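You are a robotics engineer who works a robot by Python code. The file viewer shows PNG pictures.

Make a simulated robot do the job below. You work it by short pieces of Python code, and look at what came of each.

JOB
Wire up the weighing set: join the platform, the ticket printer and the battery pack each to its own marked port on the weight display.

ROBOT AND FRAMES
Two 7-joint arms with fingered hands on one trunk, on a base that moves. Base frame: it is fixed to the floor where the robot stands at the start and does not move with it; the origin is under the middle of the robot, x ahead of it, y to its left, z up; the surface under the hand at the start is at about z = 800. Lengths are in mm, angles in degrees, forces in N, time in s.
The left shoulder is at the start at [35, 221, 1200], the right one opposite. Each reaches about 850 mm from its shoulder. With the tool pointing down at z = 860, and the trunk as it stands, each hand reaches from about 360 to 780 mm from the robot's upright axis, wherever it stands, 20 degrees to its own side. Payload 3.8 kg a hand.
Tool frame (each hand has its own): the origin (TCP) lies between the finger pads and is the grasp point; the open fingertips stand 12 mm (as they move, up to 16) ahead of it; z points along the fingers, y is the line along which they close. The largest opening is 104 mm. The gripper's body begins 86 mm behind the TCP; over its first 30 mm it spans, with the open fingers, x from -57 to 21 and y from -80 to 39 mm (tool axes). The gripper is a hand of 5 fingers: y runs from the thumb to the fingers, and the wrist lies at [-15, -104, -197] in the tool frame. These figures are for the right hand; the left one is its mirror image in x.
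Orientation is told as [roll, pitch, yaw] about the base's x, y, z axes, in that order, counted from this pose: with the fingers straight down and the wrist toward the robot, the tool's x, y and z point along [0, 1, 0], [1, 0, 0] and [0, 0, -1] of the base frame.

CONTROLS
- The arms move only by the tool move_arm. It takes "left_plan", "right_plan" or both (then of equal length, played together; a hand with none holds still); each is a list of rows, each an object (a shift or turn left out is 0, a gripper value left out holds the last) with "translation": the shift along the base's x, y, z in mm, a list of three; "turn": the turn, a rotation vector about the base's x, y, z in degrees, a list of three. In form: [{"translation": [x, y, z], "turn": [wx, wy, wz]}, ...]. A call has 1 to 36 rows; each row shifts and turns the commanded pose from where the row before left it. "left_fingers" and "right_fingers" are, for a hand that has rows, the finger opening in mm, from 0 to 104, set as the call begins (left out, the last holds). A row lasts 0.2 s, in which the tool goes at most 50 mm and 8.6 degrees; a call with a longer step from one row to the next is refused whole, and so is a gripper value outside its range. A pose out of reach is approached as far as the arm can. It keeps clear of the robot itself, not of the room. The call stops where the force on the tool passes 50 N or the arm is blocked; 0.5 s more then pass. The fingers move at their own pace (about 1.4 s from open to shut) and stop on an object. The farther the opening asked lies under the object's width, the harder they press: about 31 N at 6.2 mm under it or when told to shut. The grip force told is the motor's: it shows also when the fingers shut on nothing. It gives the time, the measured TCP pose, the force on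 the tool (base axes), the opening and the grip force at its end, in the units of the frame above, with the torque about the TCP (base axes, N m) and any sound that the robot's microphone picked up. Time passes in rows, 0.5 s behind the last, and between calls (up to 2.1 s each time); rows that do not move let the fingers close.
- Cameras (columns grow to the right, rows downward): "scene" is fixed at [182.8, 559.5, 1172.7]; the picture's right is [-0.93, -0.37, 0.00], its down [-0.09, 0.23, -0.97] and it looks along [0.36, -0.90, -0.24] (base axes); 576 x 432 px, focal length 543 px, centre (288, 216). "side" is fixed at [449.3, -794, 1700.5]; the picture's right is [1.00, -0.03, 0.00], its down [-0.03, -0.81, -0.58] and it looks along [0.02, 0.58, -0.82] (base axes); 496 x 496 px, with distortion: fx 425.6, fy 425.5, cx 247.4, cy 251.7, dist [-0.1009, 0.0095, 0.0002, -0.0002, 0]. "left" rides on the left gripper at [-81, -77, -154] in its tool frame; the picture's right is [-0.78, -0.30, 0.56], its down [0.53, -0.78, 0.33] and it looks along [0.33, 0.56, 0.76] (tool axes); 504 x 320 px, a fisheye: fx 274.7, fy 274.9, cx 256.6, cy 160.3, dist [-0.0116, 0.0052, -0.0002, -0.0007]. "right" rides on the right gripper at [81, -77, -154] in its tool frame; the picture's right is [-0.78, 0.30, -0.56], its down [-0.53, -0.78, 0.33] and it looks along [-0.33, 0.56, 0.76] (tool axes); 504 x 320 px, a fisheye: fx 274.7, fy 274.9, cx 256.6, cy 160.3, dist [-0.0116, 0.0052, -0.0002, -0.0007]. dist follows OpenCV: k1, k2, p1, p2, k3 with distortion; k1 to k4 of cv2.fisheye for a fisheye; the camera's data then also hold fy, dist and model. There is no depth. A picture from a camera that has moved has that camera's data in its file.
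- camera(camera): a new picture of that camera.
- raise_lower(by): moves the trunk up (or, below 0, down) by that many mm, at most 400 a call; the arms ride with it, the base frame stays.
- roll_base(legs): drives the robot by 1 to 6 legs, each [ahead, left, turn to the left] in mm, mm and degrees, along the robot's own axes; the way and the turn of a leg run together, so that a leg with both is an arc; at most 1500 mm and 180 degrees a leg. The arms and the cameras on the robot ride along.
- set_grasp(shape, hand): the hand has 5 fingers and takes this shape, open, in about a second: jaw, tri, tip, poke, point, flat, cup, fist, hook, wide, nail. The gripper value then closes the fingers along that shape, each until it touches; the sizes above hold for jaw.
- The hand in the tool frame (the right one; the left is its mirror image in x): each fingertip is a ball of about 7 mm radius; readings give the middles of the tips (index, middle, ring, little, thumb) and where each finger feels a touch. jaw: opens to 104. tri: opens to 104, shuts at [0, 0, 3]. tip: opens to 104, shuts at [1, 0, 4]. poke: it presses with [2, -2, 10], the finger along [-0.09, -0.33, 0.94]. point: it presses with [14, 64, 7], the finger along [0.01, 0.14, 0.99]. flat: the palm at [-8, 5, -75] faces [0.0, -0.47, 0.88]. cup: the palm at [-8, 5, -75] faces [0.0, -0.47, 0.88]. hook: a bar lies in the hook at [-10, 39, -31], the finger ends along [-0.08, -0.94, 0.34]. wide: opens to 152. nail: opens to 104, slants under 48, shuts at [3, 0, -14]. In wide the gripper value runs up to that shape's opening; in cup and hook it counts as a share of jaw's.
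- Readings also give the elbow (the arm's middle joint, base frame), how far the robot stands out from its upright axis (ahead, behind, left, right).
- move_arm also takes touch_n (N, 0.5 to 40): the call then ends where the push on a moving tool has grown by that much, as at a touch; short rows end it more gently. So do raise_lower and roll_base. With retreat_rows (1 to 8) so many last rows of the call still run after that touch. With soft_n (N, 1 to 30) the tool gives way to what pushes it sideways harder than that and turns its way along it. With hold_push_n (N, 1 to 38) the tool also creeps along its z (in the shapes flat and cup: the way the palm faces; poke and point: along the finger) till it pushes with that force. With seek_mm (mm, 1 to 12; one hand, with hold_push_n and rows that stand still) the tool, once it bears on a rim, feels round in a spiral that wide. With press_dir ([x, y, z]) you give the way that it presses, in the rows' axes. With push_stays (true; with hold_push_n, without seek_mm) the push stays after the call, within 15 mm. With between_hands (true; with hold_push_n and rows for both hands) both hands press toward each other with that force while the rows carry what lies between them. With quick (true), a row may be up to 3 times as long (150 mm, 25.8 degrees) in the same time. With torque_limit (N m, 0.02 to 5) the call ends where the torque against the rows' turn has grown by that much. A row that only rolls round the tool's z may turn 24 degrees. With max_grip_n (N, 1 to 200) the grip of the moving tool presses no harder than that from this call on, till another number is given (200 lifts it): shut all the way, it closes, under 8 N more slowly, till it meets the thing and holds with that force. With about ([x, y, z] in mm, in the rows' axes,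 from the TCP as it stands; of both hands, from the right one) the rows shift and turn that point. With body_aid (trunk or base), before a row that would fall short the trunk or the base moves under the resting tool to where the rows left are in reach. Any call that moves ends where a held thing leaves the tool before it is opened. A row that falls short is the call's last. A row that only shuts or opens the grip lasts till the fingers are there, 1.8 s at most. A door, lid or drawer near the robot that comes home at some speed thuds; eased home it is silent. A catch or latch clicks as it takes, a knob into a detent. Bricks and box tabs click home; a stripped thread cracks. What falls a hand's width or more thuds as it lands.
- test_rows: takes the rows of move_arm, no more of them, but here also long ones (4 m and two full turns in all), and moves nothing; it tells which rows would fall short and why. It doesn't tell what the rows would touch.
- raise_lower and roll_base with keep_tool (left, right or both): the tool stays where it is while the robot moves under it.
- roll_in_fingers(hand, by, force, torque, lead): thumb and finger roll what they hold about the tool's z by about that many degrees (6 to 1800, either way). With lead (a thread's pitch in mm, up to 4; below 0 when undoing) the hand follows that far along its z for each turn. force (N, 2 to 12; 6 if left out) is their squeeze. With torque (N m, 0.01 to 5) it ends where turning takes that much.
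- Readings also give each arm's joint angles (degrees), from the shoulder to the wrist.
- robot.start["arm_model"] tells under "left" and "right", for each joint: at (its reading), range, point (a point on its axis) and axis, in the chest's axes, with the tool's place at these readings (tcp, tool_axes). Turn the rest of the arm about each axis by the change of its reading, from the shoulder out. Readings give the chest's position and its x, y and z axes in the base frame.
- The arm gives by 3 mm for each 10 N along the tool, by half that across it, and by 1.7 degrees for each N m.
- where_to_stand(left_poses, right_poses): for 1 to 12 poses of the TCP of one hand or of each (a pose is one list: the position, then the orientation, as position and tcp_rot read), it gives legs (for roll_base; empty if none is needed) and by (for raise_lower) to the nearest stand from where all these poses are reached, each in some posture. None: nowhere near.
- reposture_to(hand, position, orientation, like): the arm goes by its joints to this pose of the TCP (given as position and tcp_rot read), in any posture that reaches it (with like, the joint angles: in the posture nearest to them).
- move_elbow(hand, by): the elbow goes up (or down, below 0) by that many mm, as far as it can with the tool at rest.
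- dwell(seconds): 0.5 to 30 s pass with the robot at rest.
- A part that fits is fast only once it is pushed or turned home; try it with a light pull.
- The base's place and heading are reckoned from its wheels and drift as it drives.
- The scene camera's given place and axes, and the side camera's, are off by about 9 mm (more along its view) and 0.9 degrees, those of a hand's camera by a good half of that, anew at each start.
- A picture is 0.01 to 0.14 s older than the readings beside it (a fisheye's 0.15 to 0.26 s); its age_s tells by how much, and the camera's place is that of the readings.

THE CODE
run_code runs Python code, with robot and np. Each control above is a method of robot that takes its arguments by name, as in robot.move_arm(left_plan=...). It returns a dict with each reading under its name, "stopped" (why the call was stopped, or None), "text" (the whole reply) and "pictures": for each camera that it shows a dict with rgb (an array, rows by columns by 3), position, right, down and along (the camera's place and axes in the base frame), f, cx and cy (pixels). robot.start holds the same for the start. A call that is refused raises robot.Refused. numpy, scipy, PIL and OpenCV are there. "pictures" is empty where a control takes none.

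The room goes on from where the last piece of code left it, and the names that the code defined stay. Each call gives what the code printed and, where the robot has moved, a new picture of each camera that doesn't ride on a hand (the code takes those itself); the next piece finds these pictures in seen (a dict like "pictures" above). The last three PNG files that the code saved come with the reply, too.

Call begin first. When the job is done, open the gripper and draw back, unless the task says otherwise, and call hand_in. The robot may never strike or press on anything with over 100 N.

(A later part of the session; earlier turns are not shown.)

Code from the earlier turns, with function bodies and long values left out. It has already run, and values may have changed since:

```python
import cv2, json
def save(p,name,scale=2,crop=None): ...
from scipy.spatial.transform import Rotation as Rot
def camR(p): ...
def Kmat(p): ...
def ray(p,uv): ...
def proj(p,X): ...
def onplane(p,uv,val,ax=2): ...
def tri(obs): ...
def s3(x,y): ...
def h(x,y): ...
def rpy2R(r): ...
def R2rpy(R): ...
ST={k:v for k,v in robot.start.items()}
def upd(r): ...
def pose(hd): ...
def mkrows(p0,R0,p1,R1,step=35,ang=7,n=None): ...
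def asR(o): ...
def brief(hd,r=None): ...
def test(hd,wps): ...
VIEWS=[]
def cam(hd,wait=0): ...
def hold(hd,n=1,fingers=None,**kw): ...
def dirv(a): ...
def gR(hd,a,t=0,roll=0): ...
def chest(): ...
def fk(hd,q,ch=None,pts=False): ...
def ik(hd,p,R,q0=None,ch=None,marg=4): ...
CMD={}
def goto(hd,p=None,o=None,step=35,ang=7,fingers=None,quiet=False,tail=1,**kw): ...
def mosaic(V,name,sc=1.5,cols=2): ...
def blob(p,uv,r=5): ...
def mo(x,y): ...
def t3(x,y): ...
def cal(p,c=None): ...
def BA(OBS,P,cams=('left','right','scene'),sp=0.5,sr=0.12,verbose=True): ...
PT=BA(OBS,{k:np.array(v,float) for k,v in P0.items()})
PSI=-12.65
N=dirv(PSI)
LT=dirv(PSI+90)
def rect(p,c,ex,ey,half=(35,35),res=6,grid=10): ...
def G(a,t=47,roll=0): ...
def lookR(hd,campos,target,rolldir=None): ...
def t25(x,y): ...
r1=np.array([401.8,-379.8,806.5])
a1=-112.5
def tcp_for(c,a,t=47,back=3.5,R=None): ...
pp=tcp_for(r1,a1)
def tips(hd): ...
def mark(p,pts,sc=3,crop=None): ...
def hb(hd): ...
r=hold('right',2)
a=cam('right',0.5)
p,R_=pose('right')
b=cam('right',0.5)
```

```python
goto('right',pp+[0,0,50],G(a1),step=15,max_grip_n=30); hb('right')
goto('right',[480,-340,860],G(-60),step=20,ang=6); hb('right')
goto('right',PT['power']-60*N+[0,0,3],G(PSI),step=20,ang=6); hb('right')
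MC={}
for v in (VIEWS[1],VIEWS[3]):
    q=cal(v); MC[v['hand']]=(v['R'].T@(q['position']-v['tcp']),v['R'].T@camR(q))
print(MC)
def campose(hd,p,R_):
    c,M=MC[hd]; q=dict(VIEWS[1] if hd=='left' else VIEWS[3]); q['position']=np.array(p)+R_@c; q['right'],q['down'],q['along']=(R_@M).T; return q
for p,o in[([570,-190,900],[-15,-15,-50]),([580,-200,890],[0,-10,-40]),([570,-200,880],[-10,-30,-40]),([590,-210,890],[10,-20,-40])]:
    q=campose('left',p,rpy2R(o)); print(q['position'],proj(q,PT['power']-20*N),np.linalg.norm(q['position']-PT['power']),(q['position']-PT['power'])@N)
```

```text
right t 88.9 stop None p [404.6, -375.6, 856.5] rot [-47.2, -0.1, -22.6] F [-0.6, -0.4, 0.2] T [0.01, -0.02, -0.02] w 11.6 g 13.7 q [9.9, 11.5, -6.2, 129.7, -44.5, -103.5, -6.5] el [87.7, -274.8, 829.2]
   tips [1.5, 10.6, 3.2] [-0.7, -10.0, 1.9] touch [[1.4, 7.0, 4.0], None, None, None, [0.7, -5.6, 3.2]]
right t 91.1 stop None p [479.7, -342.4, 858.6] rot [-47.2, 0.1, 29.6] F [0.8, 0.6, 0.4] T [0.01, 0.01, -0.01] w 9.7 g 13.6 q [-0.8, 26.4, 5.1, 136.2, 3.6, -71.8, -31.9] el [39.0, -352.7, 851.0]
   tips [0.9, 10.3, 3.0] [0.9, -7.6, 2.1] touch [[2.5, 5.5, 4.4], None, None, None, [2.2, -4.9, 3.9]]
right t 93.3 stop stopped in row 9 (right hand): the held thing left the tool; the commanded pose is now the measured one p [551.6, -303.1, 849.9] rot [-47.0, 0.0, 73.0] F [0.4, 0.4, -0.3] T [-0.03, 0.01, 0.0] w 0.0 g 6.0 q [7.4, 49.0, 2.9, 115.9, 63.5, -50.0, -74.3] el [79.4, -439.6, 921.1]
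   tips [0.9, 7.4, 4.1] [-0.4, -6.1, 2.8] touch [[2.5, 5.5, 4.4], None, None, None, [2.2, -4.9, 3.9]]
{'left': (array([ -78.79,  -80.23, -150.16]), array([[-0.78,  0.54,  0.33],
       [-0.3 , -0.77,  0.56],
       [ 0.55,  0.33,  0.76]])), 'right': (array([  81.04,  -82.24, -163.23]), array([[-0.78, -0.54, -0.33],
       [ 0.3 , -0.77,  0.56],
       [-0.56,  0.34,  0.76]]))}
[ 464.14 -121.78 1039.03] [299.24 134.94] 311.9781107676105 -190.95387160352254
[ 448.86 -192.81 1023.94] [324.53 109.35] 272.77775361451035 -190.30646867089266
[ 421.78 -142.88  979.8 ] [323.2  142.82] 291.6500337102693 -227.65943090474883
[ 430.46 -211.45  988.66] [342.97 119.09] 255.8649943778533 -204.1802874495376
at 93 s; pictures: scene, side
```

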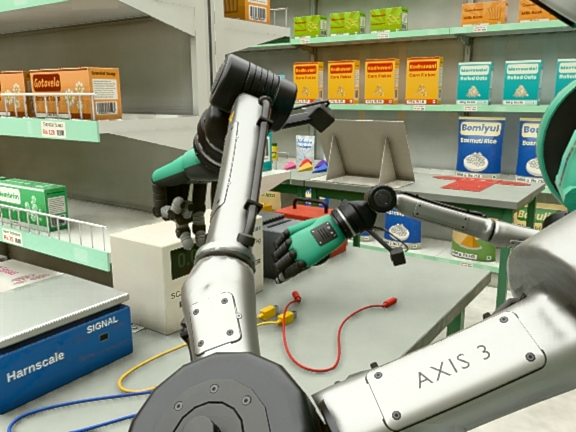

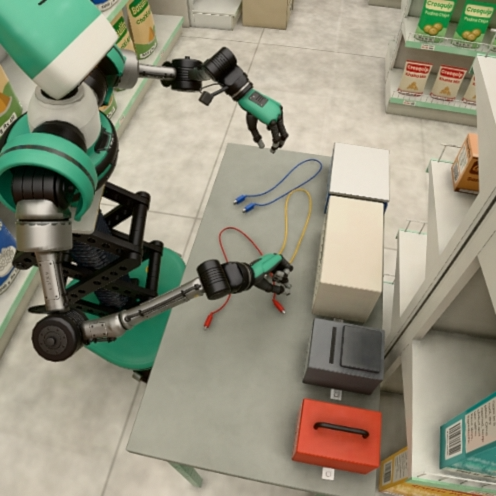

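```python
goto('right',[500,-380,900],G(-50,25)); goto('right',[500,-360,900],[0,0,0])
upd(robot.set_grasp(shape='nail',hand='right')); hold('right',1,14); hold('right',2); hb('right')
# hand sample points (right-hand tool frame) for clearance checks
HP=np.array([[0,0,12],[24,30,-20],[-58,30,-30],[10,-55,-10],[24,-68,-50],[0,45,-50],[24,30,-90],[-58,30,-90],[-58,-80,-120],[24,-80,-120],[81,-77,-154],[100,-77,-154],[81,-100,-154],[81,-77,-180],[-15,-104,-197],[-15,-150,-197],[-60,-104,-197],[30,-104,-197],[-15,-104,-245]],float)
def handpts(hd,p,R_): return np.array(p)+(HP*([1,1,1] if hd=='right' else [-1,1,1]))@R_.T
def clear_room(X):
    d=(X-PT['power'])@N; s=(X-PT['power'])@LT
    top=np.where(s>240,895,np.where(s>-45,945,945))
    dev=np.maximum(-d,X[:,2]-top)
    return min(dev.min(),(X[:,2]-820).min())
def lookopts(hd,T,vdir,dist,other=None,pix=None,n=6):
    vdir=np.array(vdir,float); vdir/=np.linalg.norm(vdir); c,M=MC[hd]; out=[]
    pixs=pix or ([(380,80),(420,150),(400,230),(300,50),(450,80)] if hd=='left' else [(130,80),(90,150),(110,230),(210,50),(60,80)])
    for px in pixs:
        _,d=ray(campose(hd,[0,0,0],np.eye(3)),px)
        R0_=Rot.align_vectors([-vdir],[d])[0].as_matrix()
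        for ro in range(0,360,15):
            R_=Rot.from_rotvec(vdir*ro,degrees=True).as_matrix()@R0_; p=T+vdir*dist-R_@c
            X=handpts(hd,p,R_); cl=clear_room(X)
            if other is not None: cl=min(cl,np.linalg.norm(X[:,None]-other[None],axis=2).min()-35)
            if cl<12: continue
            q,e=ik(hd,p,R_,marg=8)
            if e<0.5: out.append((round(Rot.from_matrix(R_@pose(hd)[1].T).magnitude()*57.3),round(cl),px,np.round(p),np.round(R2rpy(R_)),np.round(q)))
    out.sort(key=lambda x:x[0])
    for o in out[:n]: print(o)
    return out
T=pose('right')[0]+[0,0,14]
o=lookopts('left',T,[-0.15,1,0.15],190,handpts('right',*pose('right')))
```

```text
right t 95.2 stop None p [499.2, -379.3, 898.3] rot [-25.2, -0.1, 39.8] F [-0.3, 0.3, -0.9] T [0.01, 0.03, 0.02] w 0.0 g 30.5 q [8.4, 51.6, 16.2, 121.2, 55.5, -75.3, -31.8] el [86.9, -457.4, 937.8]
right t 97.0 stop None p [500.3, -359.5, 896.8] rot [0.1, 0.0, -0.1] F [-0.4, 0.2, 0.0] T [-0.02, -0.05, -0.04] w 0.0 g 29.9 q [19.8, 44.7, 9.9, 118.6, 44.0, -89.9, 13.3] el [122.3, -429.6, 920.3]
   tips [3.9, 14.5, -14.0] [2.8, -15.2, -14.8] touch [[2.5, 5.5, 4.4], None, None, None, [2.2, -4.9, 3.9]]
(65, 14, (450, 80), array([ 624., -281.,  964.]), array([ 36., -57., -90.]), array([ 72.,  -3., -71.,  58.,  22.,  10.,  15.]))
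(77, 22, (450, 80), array([ 609., -288.,  997.]), array([  60.,  -52., -112.]), array([ 72.,  -3., -71.,  61.,  16.,  13.,   7.]))
(90, 19, (450, 80), array([ 586., -296., 1024.]), array([  77.,  -43., -127.]), array([ 72.,  -2., -71.,  65.,  11.,  16.,  -1.]))
(145, 34, (450, 80), array([ 351., -315.,  913.]), array([ 174.,   71., -111.]), array([ 51.,   0., -65.,  87.,  88., -49., 130.]))
(159, 26, (450, 80), array([ 355., -319.,  949.]), array([ 146.,   61., -135.]), array([ 48.,  -2., -60.,  87.,  90., -51., 140.]))
at 101 s; pictures: scene, side
```

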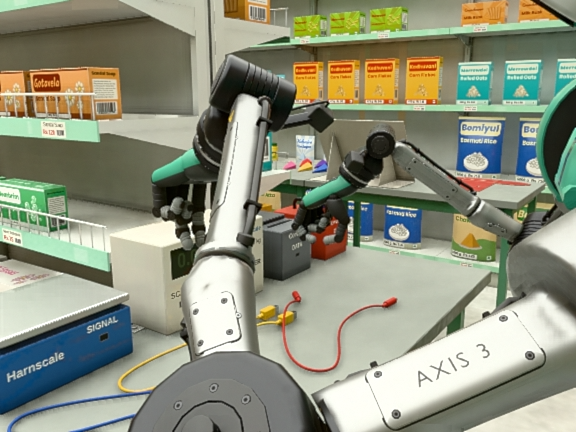

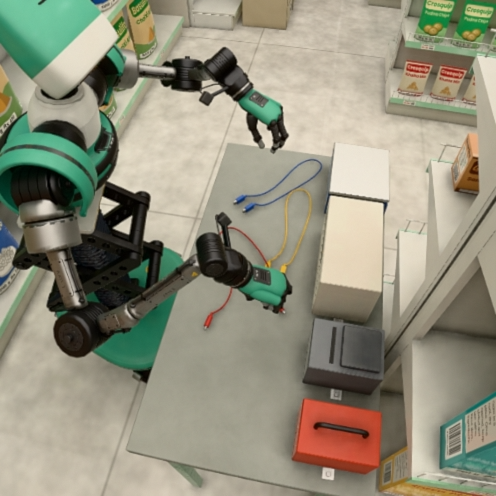

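```python
def upd(r):
    if 'left_position' in r:
        for k in('left_touch','right_touch','left_mean force','right_mean force'): ST.pop(k,None)
    for k,v in r.items():
        if k!='pictures': ST[k]=v
    return r
goto('right',[480,-330,1030],[0,0,0])
T=pose('right')[0]+[0,0,14]
o=lookopts('left',T,[-0.1,1,0.1],190,handpts('right',*pose('right')),pix=[(420,150),(450,80),(380,80)])
```

```text
right t 102.3 stop None p [479.4, -333.8, 1030.2] rot [-0.2, 0.1, 0.0] F [0.3, -0.8, 0.1] T [0.03, 0.02, 0.0] w 13.9 g 0.0 q [43.2, 58.4, 0.3, 121.3, 60.5, -102.5, 26.6] el [169.8, -468.1, 999.1]
(44, 19, (450, 80), array([ 580., -248.,  961.]), array([-40., -31., -27.]), array([ 62.,   0., -53.,  77.,  49., -31.,  28.]))
(45, 40, (450, 80), array([ 600., -250.,  992.]), array([-29., -43., -35.]), array([ 69.,   2., -59.,  75.,  52., -21.,  20.]))
(48, 31, (450, 80), array([ 553., -249.,  936.]), array([-49., -18., -22.]), array([ 56.,  -2., -49.,  80.,  47., -41.,  36.]))
(51, 58, (450, 80), array([ 611., -252., 1027.]), array([-13., -53., -49.]), array([ 72.,   3., -61.,  73.,  56., -15.,   5.]))
(51, 29, (380, 80), array([ 559., -278.,  973.]), array([-36., -35., -44.]), array([ 68.,  -3., -55.,  66.,  84., -32., -10.]))
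(52, 25, (380, 80), array([ 576., -279.,  997.]), array([-20., -44., -56.]), array([ 78.,   0., -67.,  65., 103., -22., -28.]))
at 102 s; pictures: scene, side
```

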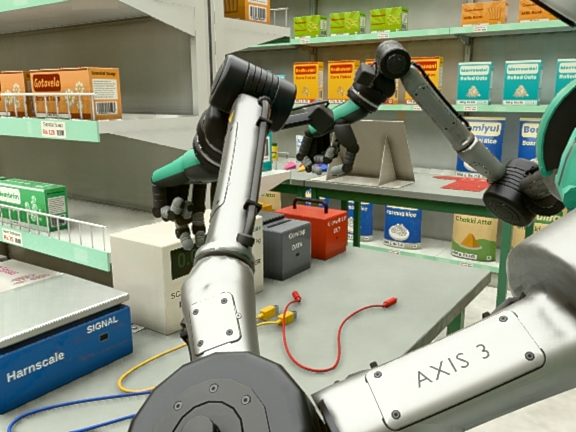

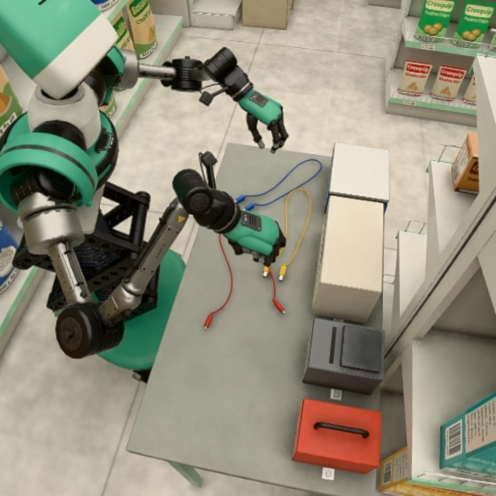

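```python
goto('left',[580,-100,1040],[-10,-40,-45]); goto('left',[605,-245,1027],[-13,-53,-49],step=25)
ims=[]
for sh in('nail','tip','tri','jaw'):
    if sh!='nail': upd(robot.set_grasp(shape=sh,hand='right'))
    hold('right',1,12); hold('right',2); hb('right')
    v=cam('left',0.5); p,R_=pose('right')
    ims.append(rect(v,p-15*R_[:,2],-R_[:,1],-R_[:,2],(65,40),6))
mosaic(ims,'a.png',1); save(v,'b.png',2)
```

```text
left t 104.1 stop None p [580.4, -100.9, 1039.2] rot [-9.9, -40.2, -44.8] F [0.1, 0.1, -0.5] T [0.0, 0.0, 0.01] w 19.2 g 0.1 q [61.6, 20.1, -43.1, 102.8, 50.1, -45.2, 12.1] el [294.1, 301.4, 953.9]
left t 105.9 stop None p [605.5, -245.7, 1024.7] rot [-13.0, -53.1, -48.9] F [0.4, -0.6, -0.1] T [-0.02, -0.02, -0.06] w 19.2 g 0.0 q [65.9, 0.7, -53.2, 76.0, 57.1, -19.4, -3.7] el [313.0, 198.1, 966.2]
   tips [3.0, 13.2, -14.5] [2.9, -14.7, -15.1] touch None
   tips [1.1, 13.4, 3.6] [-0.5, -14.3, 3.7] touch None
   tips [8.5, 12.6, 4.1] [0.3, -14.6, 3.0] touch None
   tips [6.1, 12.8, 3.6] [-0.2, -13.8, 3.3] touch None
at 120 s; pictures: scene, side, a.png, b.png
```

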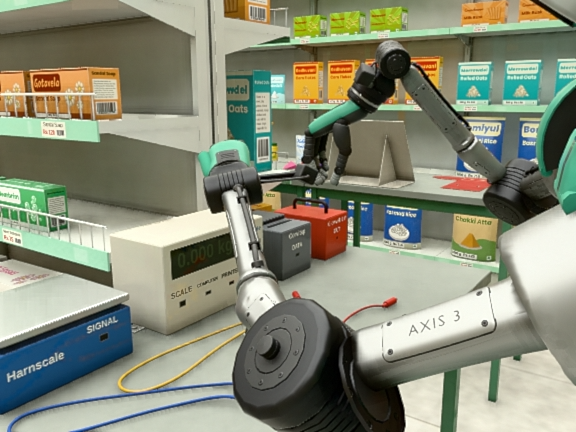

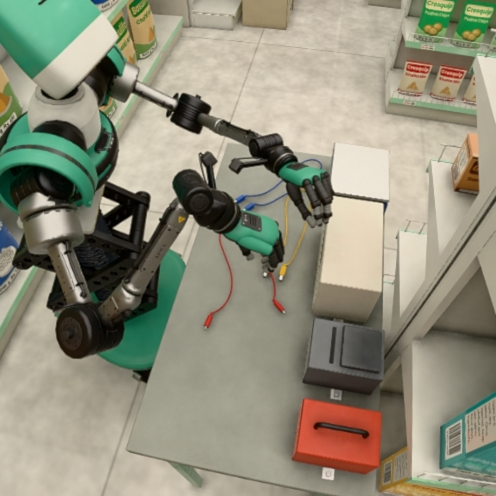

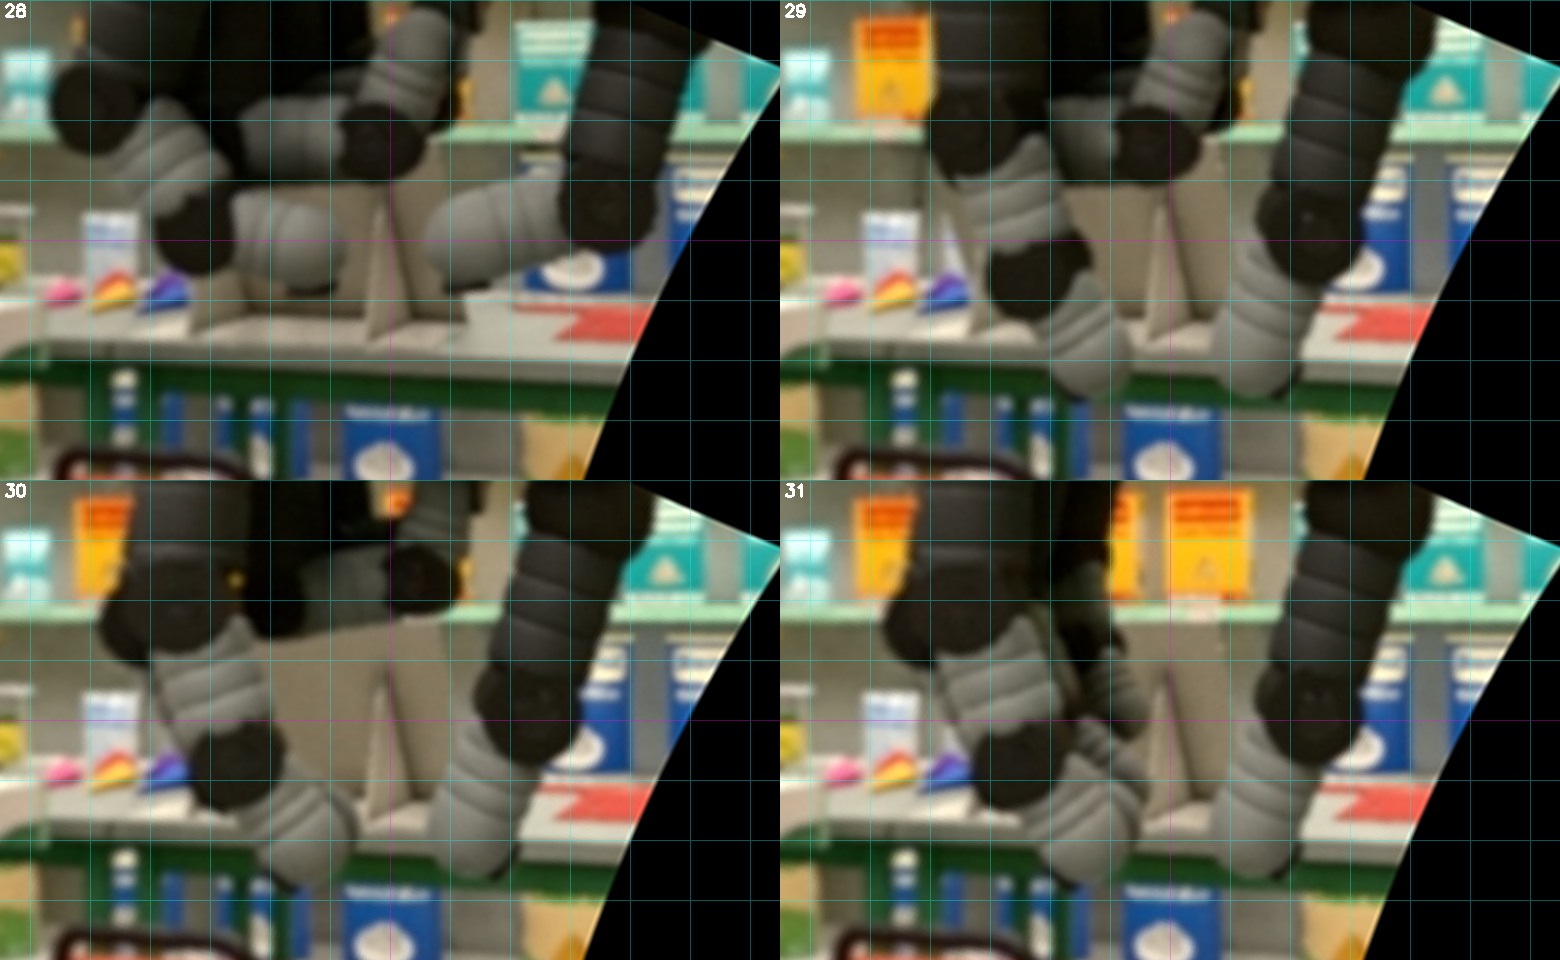

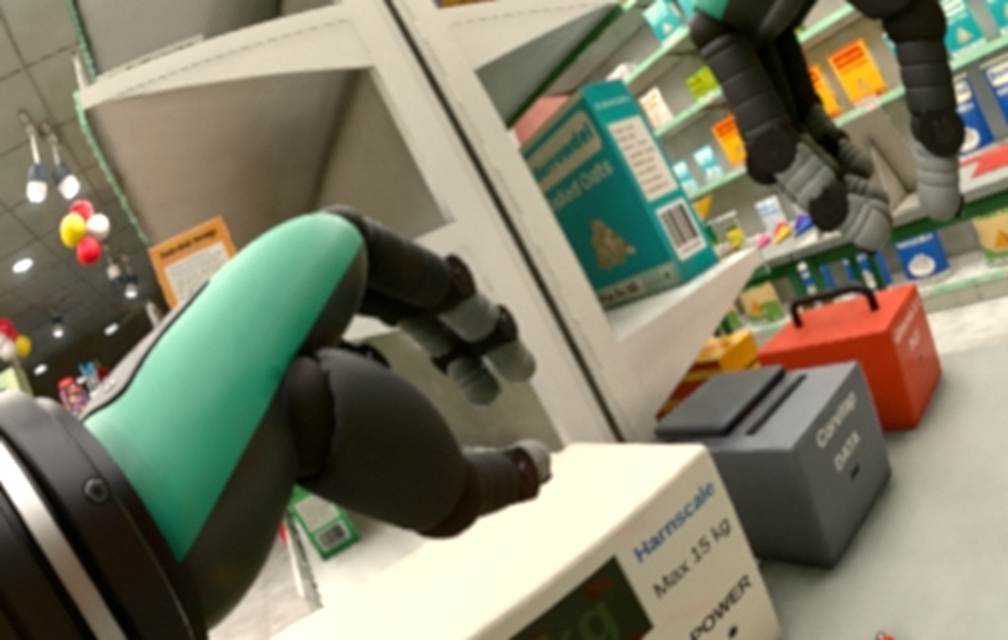

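```python
goto('left',[580,-100,1040],[-10,-40,-45]); goto('left',[540,40,1060],[0,-15,-30])
upd(robot.set_grasp(shape='nail',hand='right')); hold('right',1,22)
goto('right',[510,-380,900],[0,0,0]); a=cam('right',0.5)
goto('right',[500,-400,880],[0,0,-50]); b=cam('right',0.5)
mosaic([a,b],'a.png',2.5,1)
```

```text
left t 122.0 stop None p [579.0, -101.6, 1037.6] rot [-10.0, -40.2, -45.1] F [0.8, 0.2, -1.3] T [-0.01, -0.03, 0.0] w 19.2 g 0.1 q [60.9, 19.7, -42.6, 102.9, 50.2, -45.6, 11.5] el [293.5, 301.3, 950.5]
left t 123.6 stop None p [540.7, 38.5, 1059.6] rot [0.2, -15.2, -30.2] F [0.4, -0.1, 0.6] T [0.01, 0.03, 0.0] w 19.2 g 0.1 q [72.9, 31.4, -40.0, 115.6, 49.6, -86.2, 29.4] el [303.1, 356.8, 1015.1]
right t 128.6 stop None p [508.7, -379.9, 898.6] rot [-0.1, 0.1, 0.1] F [-0.2, -0.1, -0.2] T [0.01, 0.03, -0.01] w 22.6 g 0.1 q [19.0, 54.7, 7.3, 114.7, 51.3, -82.5, 15.9] el [113.2, -461.0, 960.2]
right t 131.2 stop None p [499.2, -401.3, 879.2] rot [0.0, -0.1, -49.9] F [0.7, 0.4, -0.4] T [-0.01, 0.01, 0.02] w 22.6 g 0.0 q [26.4, 48.7, -5.2, 116.4, 20.5, -104.3, 62.1] el [143.4, -438.9, 935.9]
at 132 s; pictures: scene, side, a.png
```

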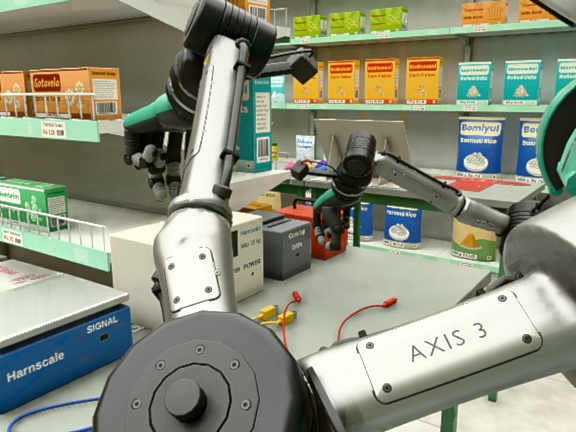

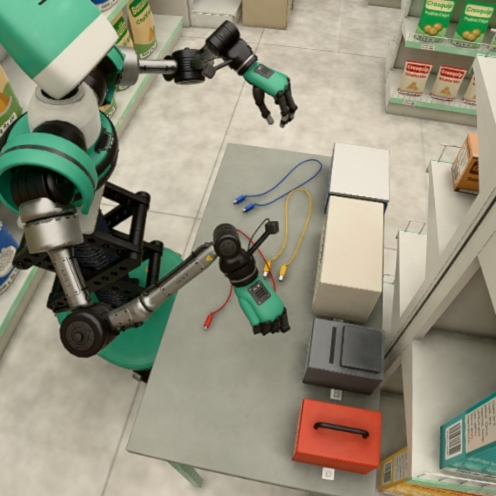

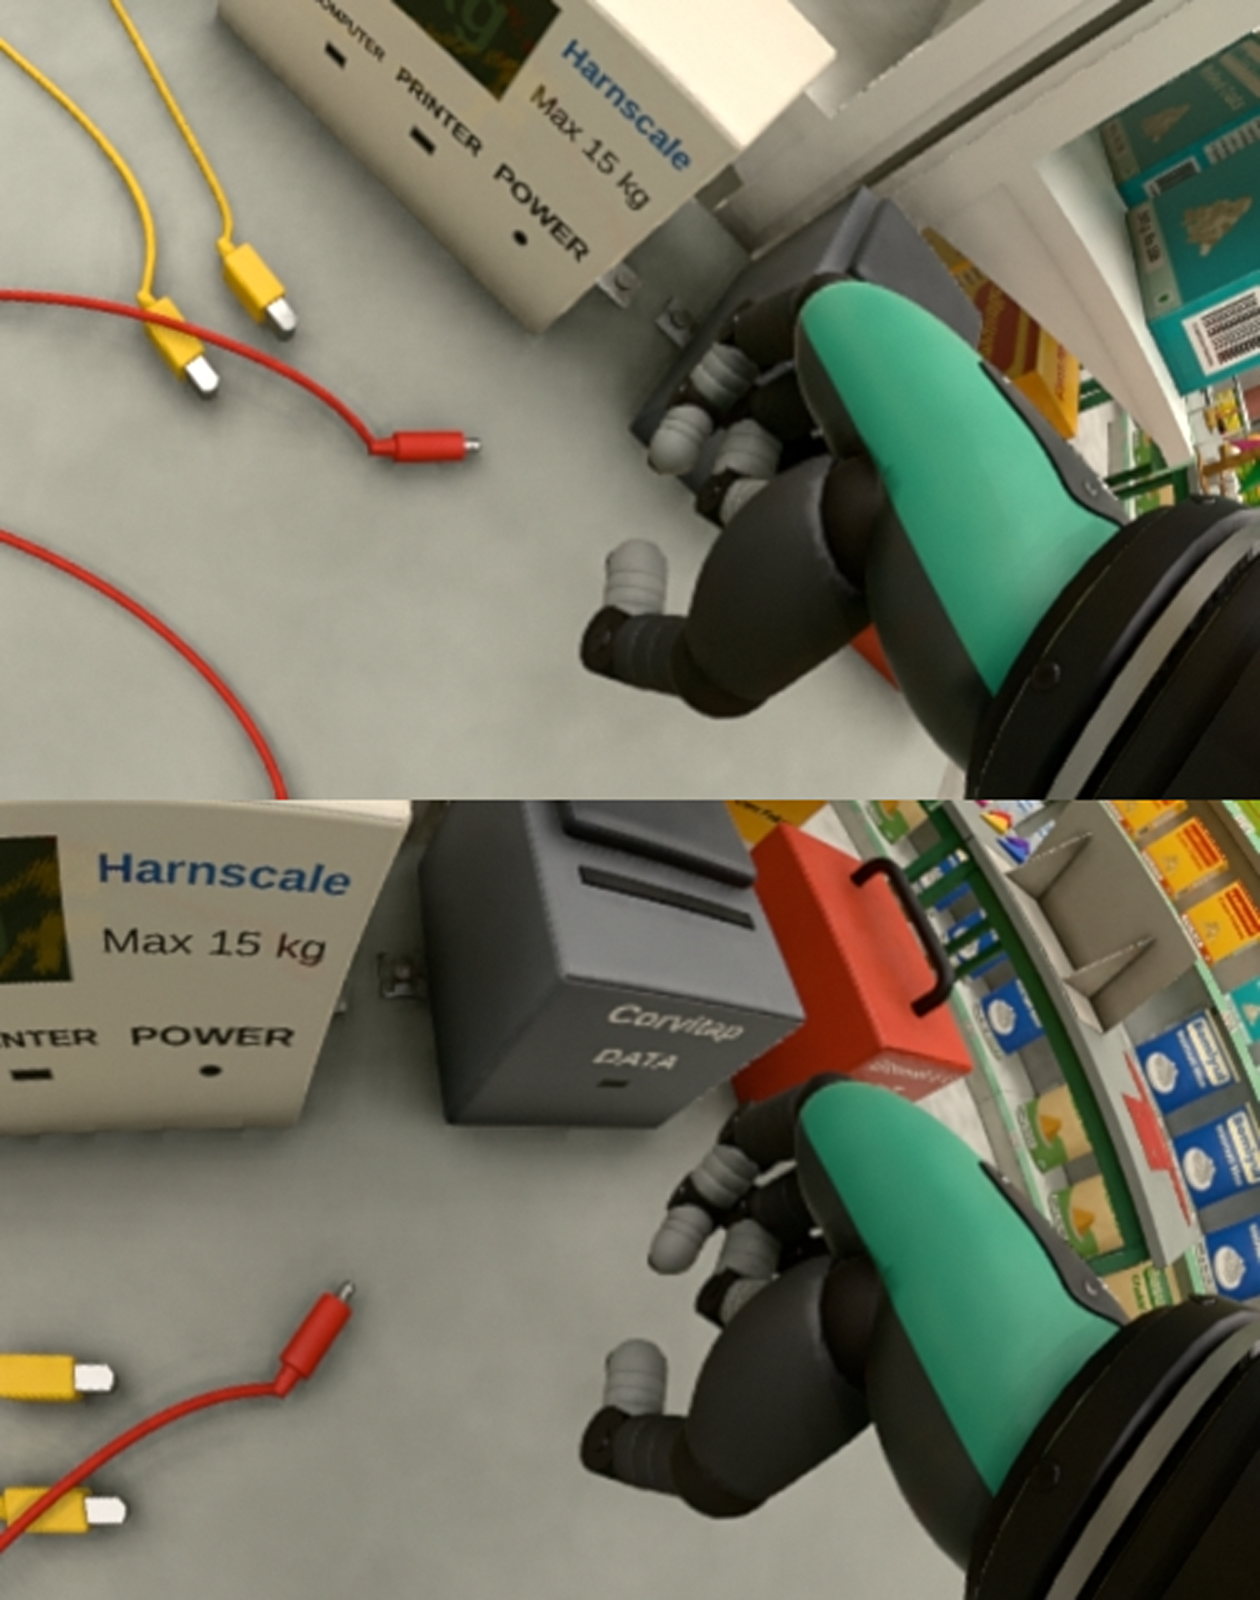

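```python
print(tri([(cal(a),t25(430,446)),(cal(b),t25(316,536))]))
for v,f,rr in((a,(482,446),(372,447)),(b,(351,483),(279,592))):
    F=onplane(cal(v),t25(*f),806);B=onplane(cal(v),t25(*rr),806);print(F,B,np.degrees(np.arctan2(*(F-B)[[1,0]])),np.linalg.norm(F-B))
def best_ik(hd,p,R_,ch=None):
    res=[]
    for q0 in([20,30,-20,100,-30,-100,100],[60,40,-70,90,10,-100,120],[30,50,-20,110,60,-70,0],[0,50,0,110,100,-60,-60]):
        for m in(20,12,6,2):
            q,e=ik(hd,p,R_,q0,ch,m)
            if e<0.3: res.append((m,q));break
    if not res: return None
    m,q=max(res,key=lambda x:x[0]); return m,np.round(q)
ch0=(np.array([-4.2,0.4,1203.7]),np.array(robot.start['chest axes']).T); ch1=chest()
for nm,ch in(('now',ch1),('hi',ch0),('now+80',(ch1[0]+[80,0,0],ch1[1])),('hi+90',(ch0[0]+[90,0,0],ch0[1]))):
    print(nm)
    for k,p,a_,t in(('pick',[535,-310,793],-52,10),('power',PT['power']-15*N-[0,0,14],PSI,10),('out',PT['out']-15*N-[0,0,14],PSI,10)):
        print('  ',k,best_ik('right',np.array(p,float),gR('right',a_,t),ch))
```

```text
(array([ 534.07, -329.58,  811.02]), [array([-0.9, -0.3]), array([ 1. , -0.6])])
[ 548.96 -350.32  806.  ] [ 522.76 -311.11  806.  ] -56.261385709135844 47.159849154190915
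[ 547.71 -348.09  806.  ] [ 521.22 -310.33  806.  ] -54.94294675243985 46.12702257145729
now
   pick None
   power (20, array([ 107.,   35., -116.,   76.,   72.,  -95.,  148.]))
   out (20, array([ 44.,  33.,  11.,  71., -14., -95.,  77.]))
hi
   pick (6, array([  50.,  -10.,   18.,   47.,  -53., -109.,  134.]))
   power (20, array([ 77.,  29., -91.,  58.,  49., -95., 140.]))
   out (20, array([ 41.,  35.,  -2.,  54.,  -7., -82.,  89.]))
now+80
   pick (2, array([  91.,   49.,  -99.,   95.,   80., -113., -167.]))
   power (12, array([ 104.,   49., -110.,  100.,   66., -103.,  157.]))
   out (20, array([ 15.,  68.,  -1.,  92.,  30., -95., 105.]))
hi+90
   pick (2, array([  29.,  -18.,   18.,   81.,  -61., -113.,  120.]))
   power (12, array([  26.,   -8.,    3.,   89.,  -48., -103.,   91.]))
   out (20, array([ 15.,  43.,   7.,  81.,   3., -90.,  92.]))
at 132 s; pictures: none, as the robot has not moved
```

```python
c=np.array([534.6,-329.3,806]); a1=-55.5
R_=G(a1,0); NP=np.array([3,0,-14.5])
pp=c-2*dirv(a1)-R_@NP
goto('right',[520,-360,870],[0,0,0]); goto('right',pp+[0,0,30],R_); goto('right',pp+[0,0,9],R_,step=8,touch_n=3)
r=goto('right',pp+[0,0,-4],R_,step=1.5,touch_n=2.5,tail=0); hb('right'); print(tips('right')[[0,4]])
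a=cam('right',0.5)
r=hold('right',2,0,max_grip_n=5,hold_push_n=3); brief('right'); hb('right')
r=hold('right',3); brief('right'); hb('right')
b=cam('right',0.5)
mosaic([mark(v,[],4,(140,130,340,300)) for v in(a,b)],'a.png',1)
```

```text
right t 133.8 stop None p [518.9, -360.3, 868.0] rot [0.0, 0.1, 0.2] F [0.0, 0.1, 0.3] T [0.01, -0.03, 0.01] w 22.6 g 0.3 q [19.6, 54.0, 1.0, 113.8, 47.8, -78.3, 18.7] el [117.7, -459.8, 951.8]
right t 135.2 stop None p [534.5, -329.7, 819.7] rot [0.0, 0.2, 34.9] F [-0.1, -0.6, -0.4] T [0.0, -0.05, -0.04] w 22.6 g 0.0 q [26.0, 51.5, -7.2, 99.8, 68.1, -71.7, -22.4] el [141.0, -449.7, 941.9]
right t 136.6 stop None p [535.5, -331.2, 799.9] rot [-0.1, 0.3, 34.7] F [-0.9, -0.3, 0.0] T [-0.02, 0.0, -0.03] w 22.6 g 0.1 q [24.6, 50.5, -7.7, 98.3, 67.2, -69.4, -23.9] el [137.2, -441.6, 935.0]
right t 138.6 stop stopped in row 7 (right hand): the force on the tool changed by as much as was asked; the commanded pose now lies on the row's line, as far along as the tool got p [535.2, -330.5, 793.2] rot [-0.1, 0.2, 34.7] F [0.4, 0.1, 1.6] T [0.01, -0.02, 0.0] w 22.2 g 0.0 q [24.3, 50.2, -8.0, 97.8, 67.0, -68.7, -24.4] el [136.3, -443.5, 936.1]
   tips [1.8, 18.5, -13.8] [1.3, -19.4, -16.1] touch [[5.5, 13.6, -6.0], None, None, None, None]
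[[ 549.41 -318.44  806.93]
 [ 518.54 -340.42  809.37]]
right t 140.6 stop None p [535.4, -330.9, 793.2] rot [-0.1, 0.2, 34.7] F [0.1, -0.8, 2.6] T [0.01, -0.03, 0.01] w 7.6 g 5.2 q [24.3, 50.2, -8.0, 97.8, 67.0, -68.7, -24.4] el [136.9, -443.1, 937.2]
   tips [3.8, 9.4, -14.2] [2.7, -13.3, -15.0] touch [[5.3, 6.8, -11.5], None, None, None, [2.6, -6.5, -13.8]]
right t 141.3 stop None p [535.0, -330.7, 793.3] rot [-0.1, 0.2, 34.7] F [0.7, 0.4, 2.9] T [0.02, -0.03, 0.01] w 7.2 g 5.1 q [24.2, 50.2, -8.0, 97.9, 67.0, -68.7, -24.4] el [133.0, -444.9, 936.7]
   tips [4.3, 9.6, -13.6] [1.7, -13.3, -15.5] touch [[4.3, 7.8, -11.2], None, None, None, [2.1, -7.9, -14.2]]
at 142 s; pictures: scene, side, a.png
```

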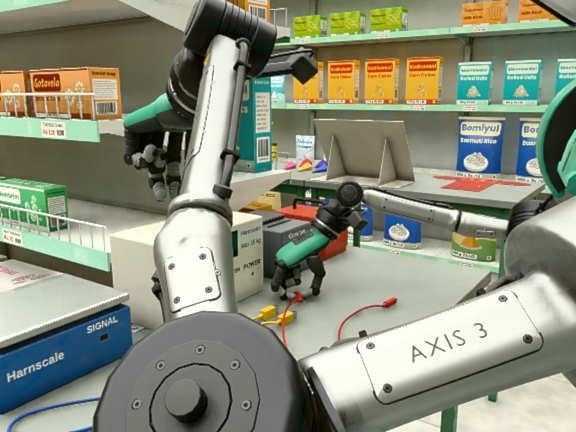

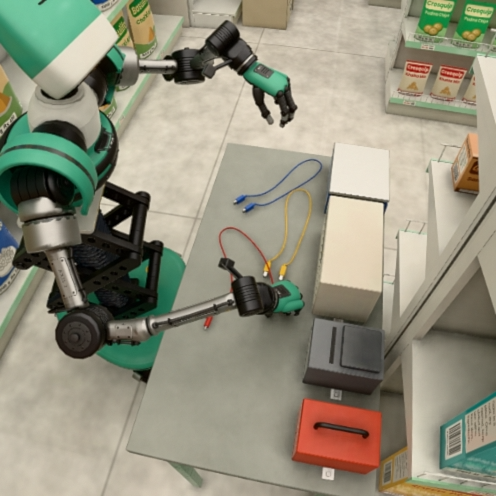

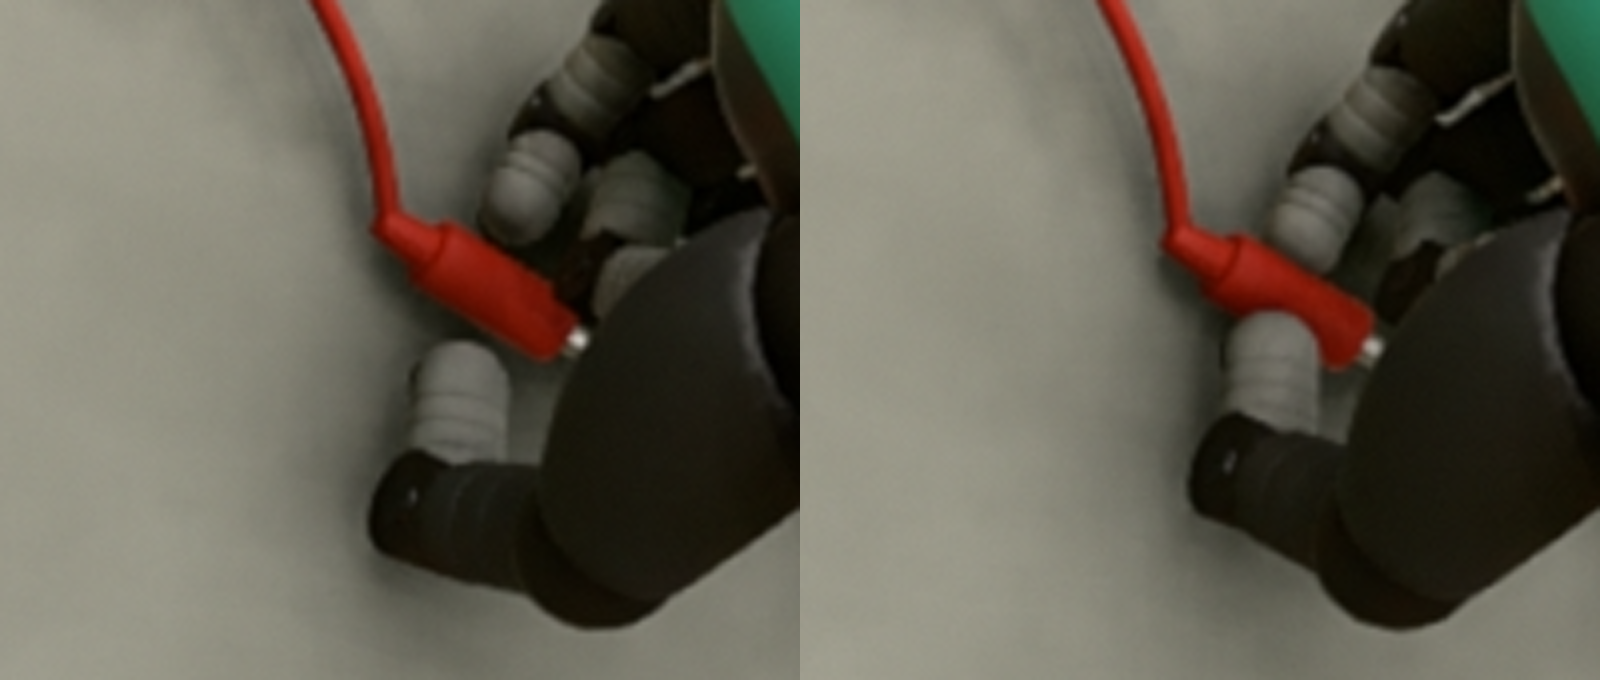

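```python
CMD['right']=None; p,R_=pose('right')
goto('right',p+[0,0,8],None,step=4); hb('right')
ims=[]
for i in range(4):
    upd(robot.dwell(seconds=2.5)); print(ST['t'],ST['right_grip_width'],ST['right_grasp_force']); hb('right')
    if i in(0,3): ims.append(mark(cam('right'),[],5,(180,170,310,280)))
mosaic(ims,'a.png',1)
```

```text
right t 142.7 stop None p [535.3, -330.7, 800.2] rot [-0.1, 0.2, 34.7] F [-0.6, -0.5, 0.5] T [-0.02, 0.01, 0.05] w 6.6 g 5.5 q [24.7, 50.5, -7.8, 98.3, 67.2, -69.5, -23.8] el [137.6, -445.7, 938.6]
   tips [2.5, 9.7, -12.8] [1.7, -13.3, -15.5] touch [[3.5, 4.9, -13.0], None, None, None, [1.9, -7.7, -13.4]]
145.2 6.6 4.3
   tips [2.5, 9.7, -12.8] [1.7, -13.3, -15.5] touch [[3.0, 5.2, -12.8], None, None, None, [1.9, -6.6, -13.6]]
147.7 7.5 5.0
   tips [4.5, 9.6, -13.9] [1.7, -13.3, -15.5] touch [[3.5, 3.9, -14.0], None, None, None, [2.7, -8.1, -14.2]]
150.2 7.2 5.1
   tips [4.5, 9.6, -13.9] [1.7, -13.3, -15.5] touch [[2.8, 3.8, -13.2], None, None, None, [2.0, -7.5, -14.3]]
152.8 7.1 5.4
   tips [3.2, 9.6, -13.6] [2.9, -13.8, -14.9] touch [[2.8, 4.3, -13.0], None, None, None, [3.7, -7.0, -14.0]]
at 153 s; pictures: scene, side, a.png
```

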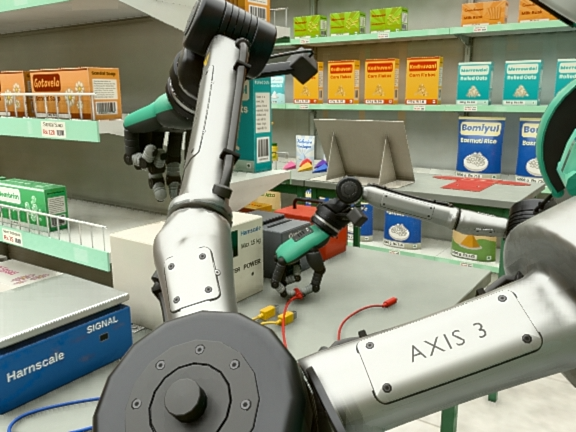

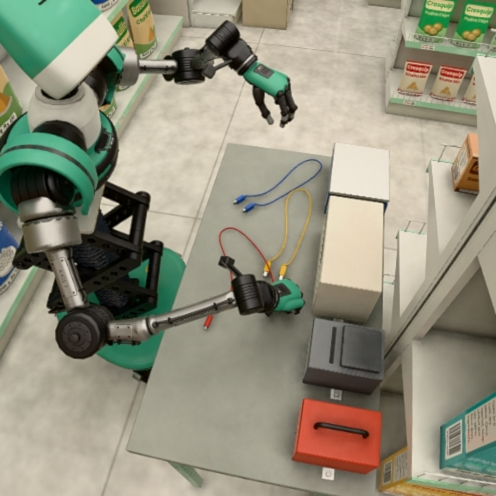

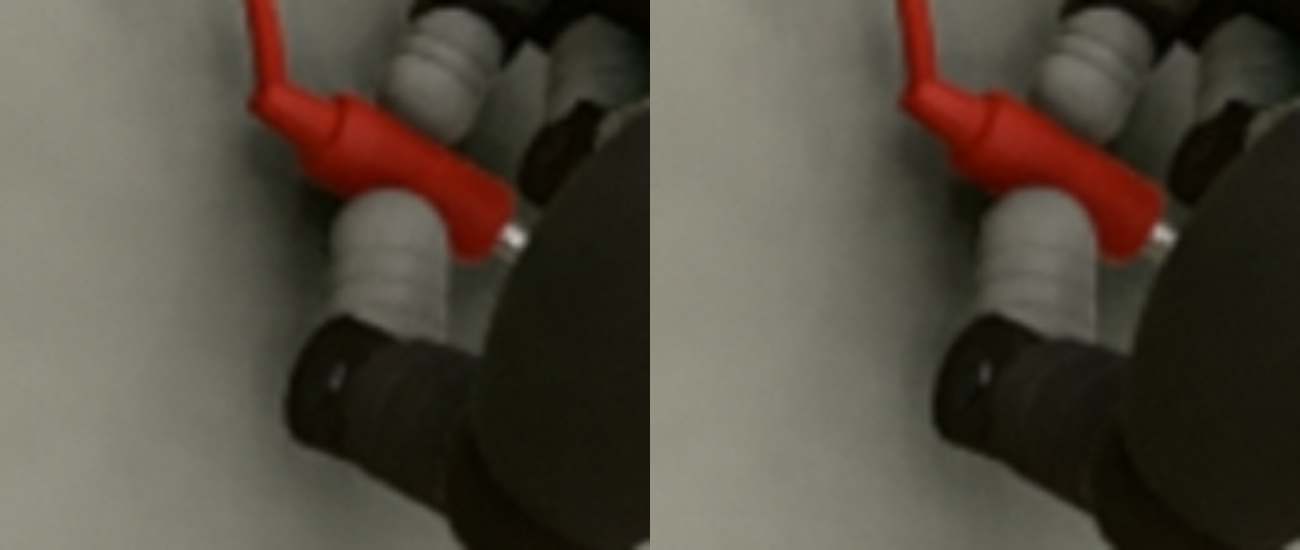

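```python
ims=[]
for F in(10,15):
    hold('right',2,0,max_grip_n=F)
    for i in range(3):
        r=upd(robot.dwell(seconds=3)); print(F,ST['t'],r['stopped'],ST['right_grip_width'],ST['right_grasp_force']); hb('right')
        if i in(0,2): ims.append(mark(cam('right'),[],5,(180,170,310,280)))
mosaic(ims,'a.png',1)
```

```text
10 156.6 None 6.4 9.9
   tips [3.8, 8.9, -13.4] [2.9, -13.8, -14.9] touch [[2.9, 3.5, -12.9], None, None, None, [3.2, -7.3, -13.5]]
10 159.6 None 6.4 10.0
   tips [3.8, 8.9, -13.4] [2.9, -13.8, -14.9] touch [[2.6, 3.9, -13.6], None, None, None, [3.1, -7.9, -14.2]]
10 162.6 None 6.5 9.5
   tips [5.2, 8.7, -14.1] [2.1, -12.7, -16.1] touch [[4.1, 3.8, -13.3], None, None, None, [3.0, -7.3, -14.5]]
15 166.4 None 5.7 15.3
   tips [4.6, 8.5, -13.4] [1.6, -12.9, -14.5] touch [[2.7, 4.8, -10.7], None, None, None, [2.4, -7.3, -13.4]]
15 169.4 None 5.7 15.2
   tips [4.6, 8.5, -13.4] [2.8, -13.6, -15.3] touch [[2.9, 3.7, -12.6], None, None, None, [2.5, -8.3, -13.5]]
15 172.4 None 5.7 15.0
   tips [4.6, 8.5, -13.4] [2.8, -13.6, -15.3] touch [[3.0, 3.8, -13.8], None, None, None, [2.8, -8.2, -14.0]]
at 172 s; pictures: scene, side, a.png
```

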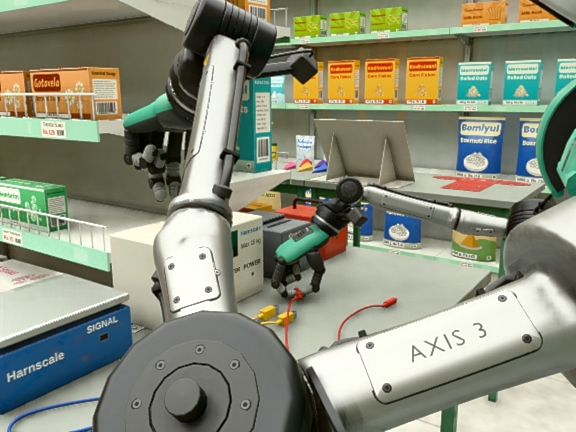

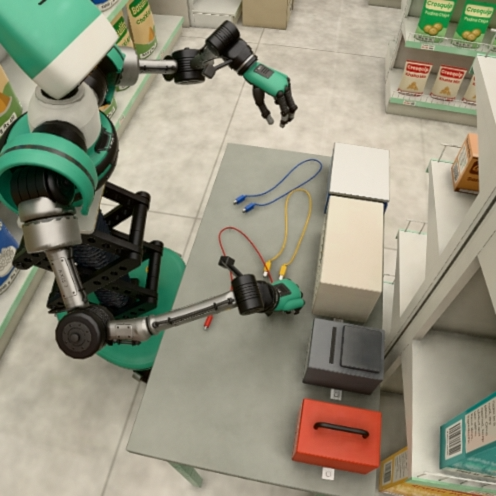

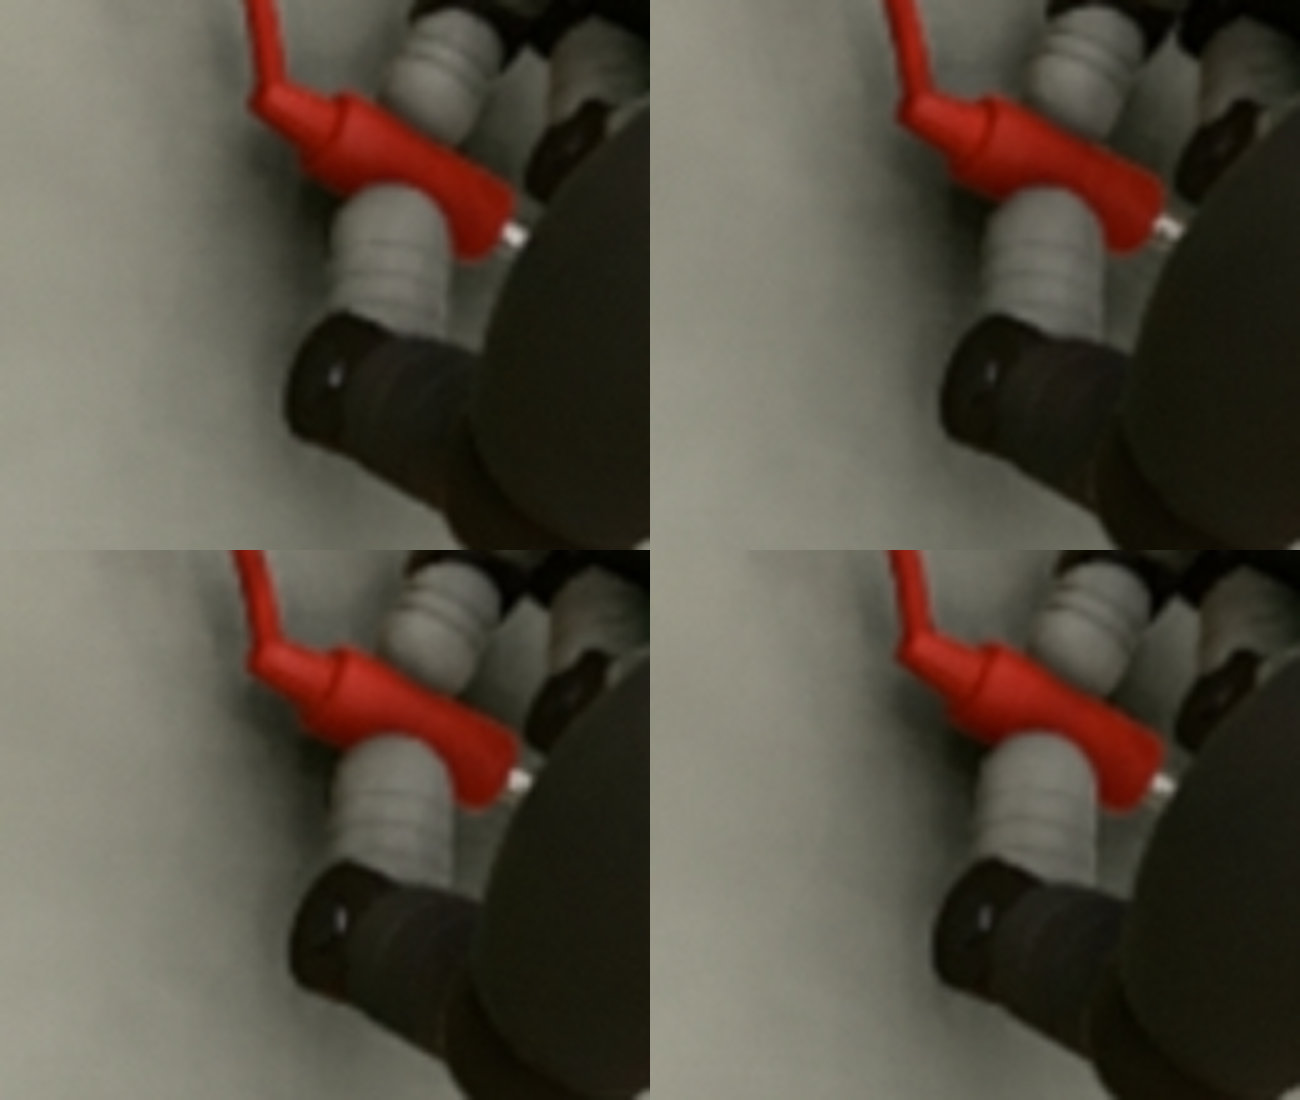

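```python
def ikm(hd,p,R_,q0,ch=None):
    for m in(25,18,12,8,4,2):
        q,e=ik(hd,p,R_,q0,ch,m)
        if e<0.3: return m,np.round(q),np.round(fk(hd,q,ch,True)[2][3])
    return None
q0=[30,30,-10,100,-20,-100,100]
for nm,ch in(('now',ch1),('hi',ch0)):
    print(nm)
    for t in(10,20):
        for a_,c in((-13,[480,-430,807]),(20,[480,-430,807]),(20,[520,-360,807])):
            R_=gR('right',a_,t); print('  pick',t,a_,c,ikm('right',np.array(c)-R_@NP,R_,q0,ch))
        for ro in(0,25,-25):
            R_=gR('right',PSI,t,ro); print('  power',t,ro,ikm('right',PT['power']-18*N-R_@NP,R_,q0,ch))
```

```text
now
  pick 10 -13 [480, -430, 807] (12, array([  27.,   -1.,   17.,  105.,  -44., -103.,   73.]), array([ 173., -223.,  843.]))
  pick 10 20 [480, -430, 807] (18, array([ 10.,  37.,   4., 115.,   5., -95.,  77.]), array([  89., -397.,  881.]))
  pick 10 20 [520, -360, 807] (18, array([ 21.,  10.,   4., 111., -21., -97.,  62.]), array([ 143., -271.,  837.]))
  power 10 0 (8, array([  49.,   -9.,    6.,   77.,  -52., -107.,   86.]), array([ 266., -179.,  908.]))
  power 10 25 (25, array([ 87.,  51., -82.,  84.,  68., -90., 140.]), array([ 263., -429., 1072.]))
  power 10 -25 (8, array([  49.,   -7.,   -5.,   65.,  -68., -107.,   92.]), array([ 267., -181.,  909.]))
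  pick 20 -13 [480, -430, 807] (18, array([ 20.,   1.,  15., 111., -39., -97.,  82.]), array([ 139., -231.,  831.]))
  pick 20 20 [480, -430, 807] (25, array([  2.,  34.,  10., 119.,   5., -85.,  81.]), array([  57., -389.,  874.]))
  pick 20 20 [520, -360, 807] (25, array([ 14.,  17.,   3., 115., -12., -90.,  74.]), array([ 110., -308.,  838.]))
  power 20 0 (12, array([  43.,   -6.,    1.,   86.,  -48., -103.,   93.]), array([ 241., -190.,  884.]))
  power 20 25 (18, array([ 63.,  48., -51.,  92.,  45., -97., 143.]), array([ 239., -424., 1000.]))
  power 20 -25 (12, array([  43.,   -4.,  -10.,   74.,  -65., -103.,   97.]), array([ 242., -195.,  884.]))
hi
  pick 10 -13 [480, -430, 807] (18, array([ 19.,   9.,   7.,  90., -31., -97.,  91.]), array([ 134., -271.,  929.]))
  pick 10 20 [480, -430, 807] (25, array([  7.,  39.,  -7., 101.,   3., -82.,  86.]), array([  73., -400.,  971.]))
  pick 10 20 [520, -360, 807] (25, array([ 17.,  29., -15.,  96.,  -5., -87.,  87.]), array([ 119., -354.,  953.]))
  power 10 0 (18, array([ 45.,  -5.,   4.,  60., -45., -97., 100.]), array([ 245., -197.,  997.]))
  power 10 25 (25, array([ 59.,  38., -55.,  69.,  45., -90., 130.]), array([ 242., -381., 1068.]))
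  power 10 -25 (12, array([  54.,   -0.,  -26.,   36.,  -41., -103.,  115.]), array([ 274., -207., 1031.]))
  pick 20 -13 [480, -430, 807] (25, array([ 13.,  10.,   6.,  96., -30., -90.,  99.]), array([ 103., -275.,  920.]))
  pick 20 20 [480, -430, 807] (25, array([ -0.,  38.,  -2., 104.,   3., -72.,  92.]), array([  43., -401.,  969.]))
  pick 20 20 [520, -360, 807] (25, array([ 11.,  31., -12., 100.,  -5., -78.,  94.]), array([  90., -364.,  951.]))
  power 20 0 (18, array([ 39.,   4., -11.,  69., -32., -97., 111.]), array([ 221., -237.,  973.]))
  power 20 25 (25, array([ 46.,  36., -40.,  78.,  29., -90., 135.]), array([ 216., -375., 1028.]))
  power 20 -25 (18, array([ 43.,  -2., -16.,  51., -56., -97., 115.]), array([ 238., -203.,  989.]))
at 172 s; pictures: none, as the robot has not moved
```

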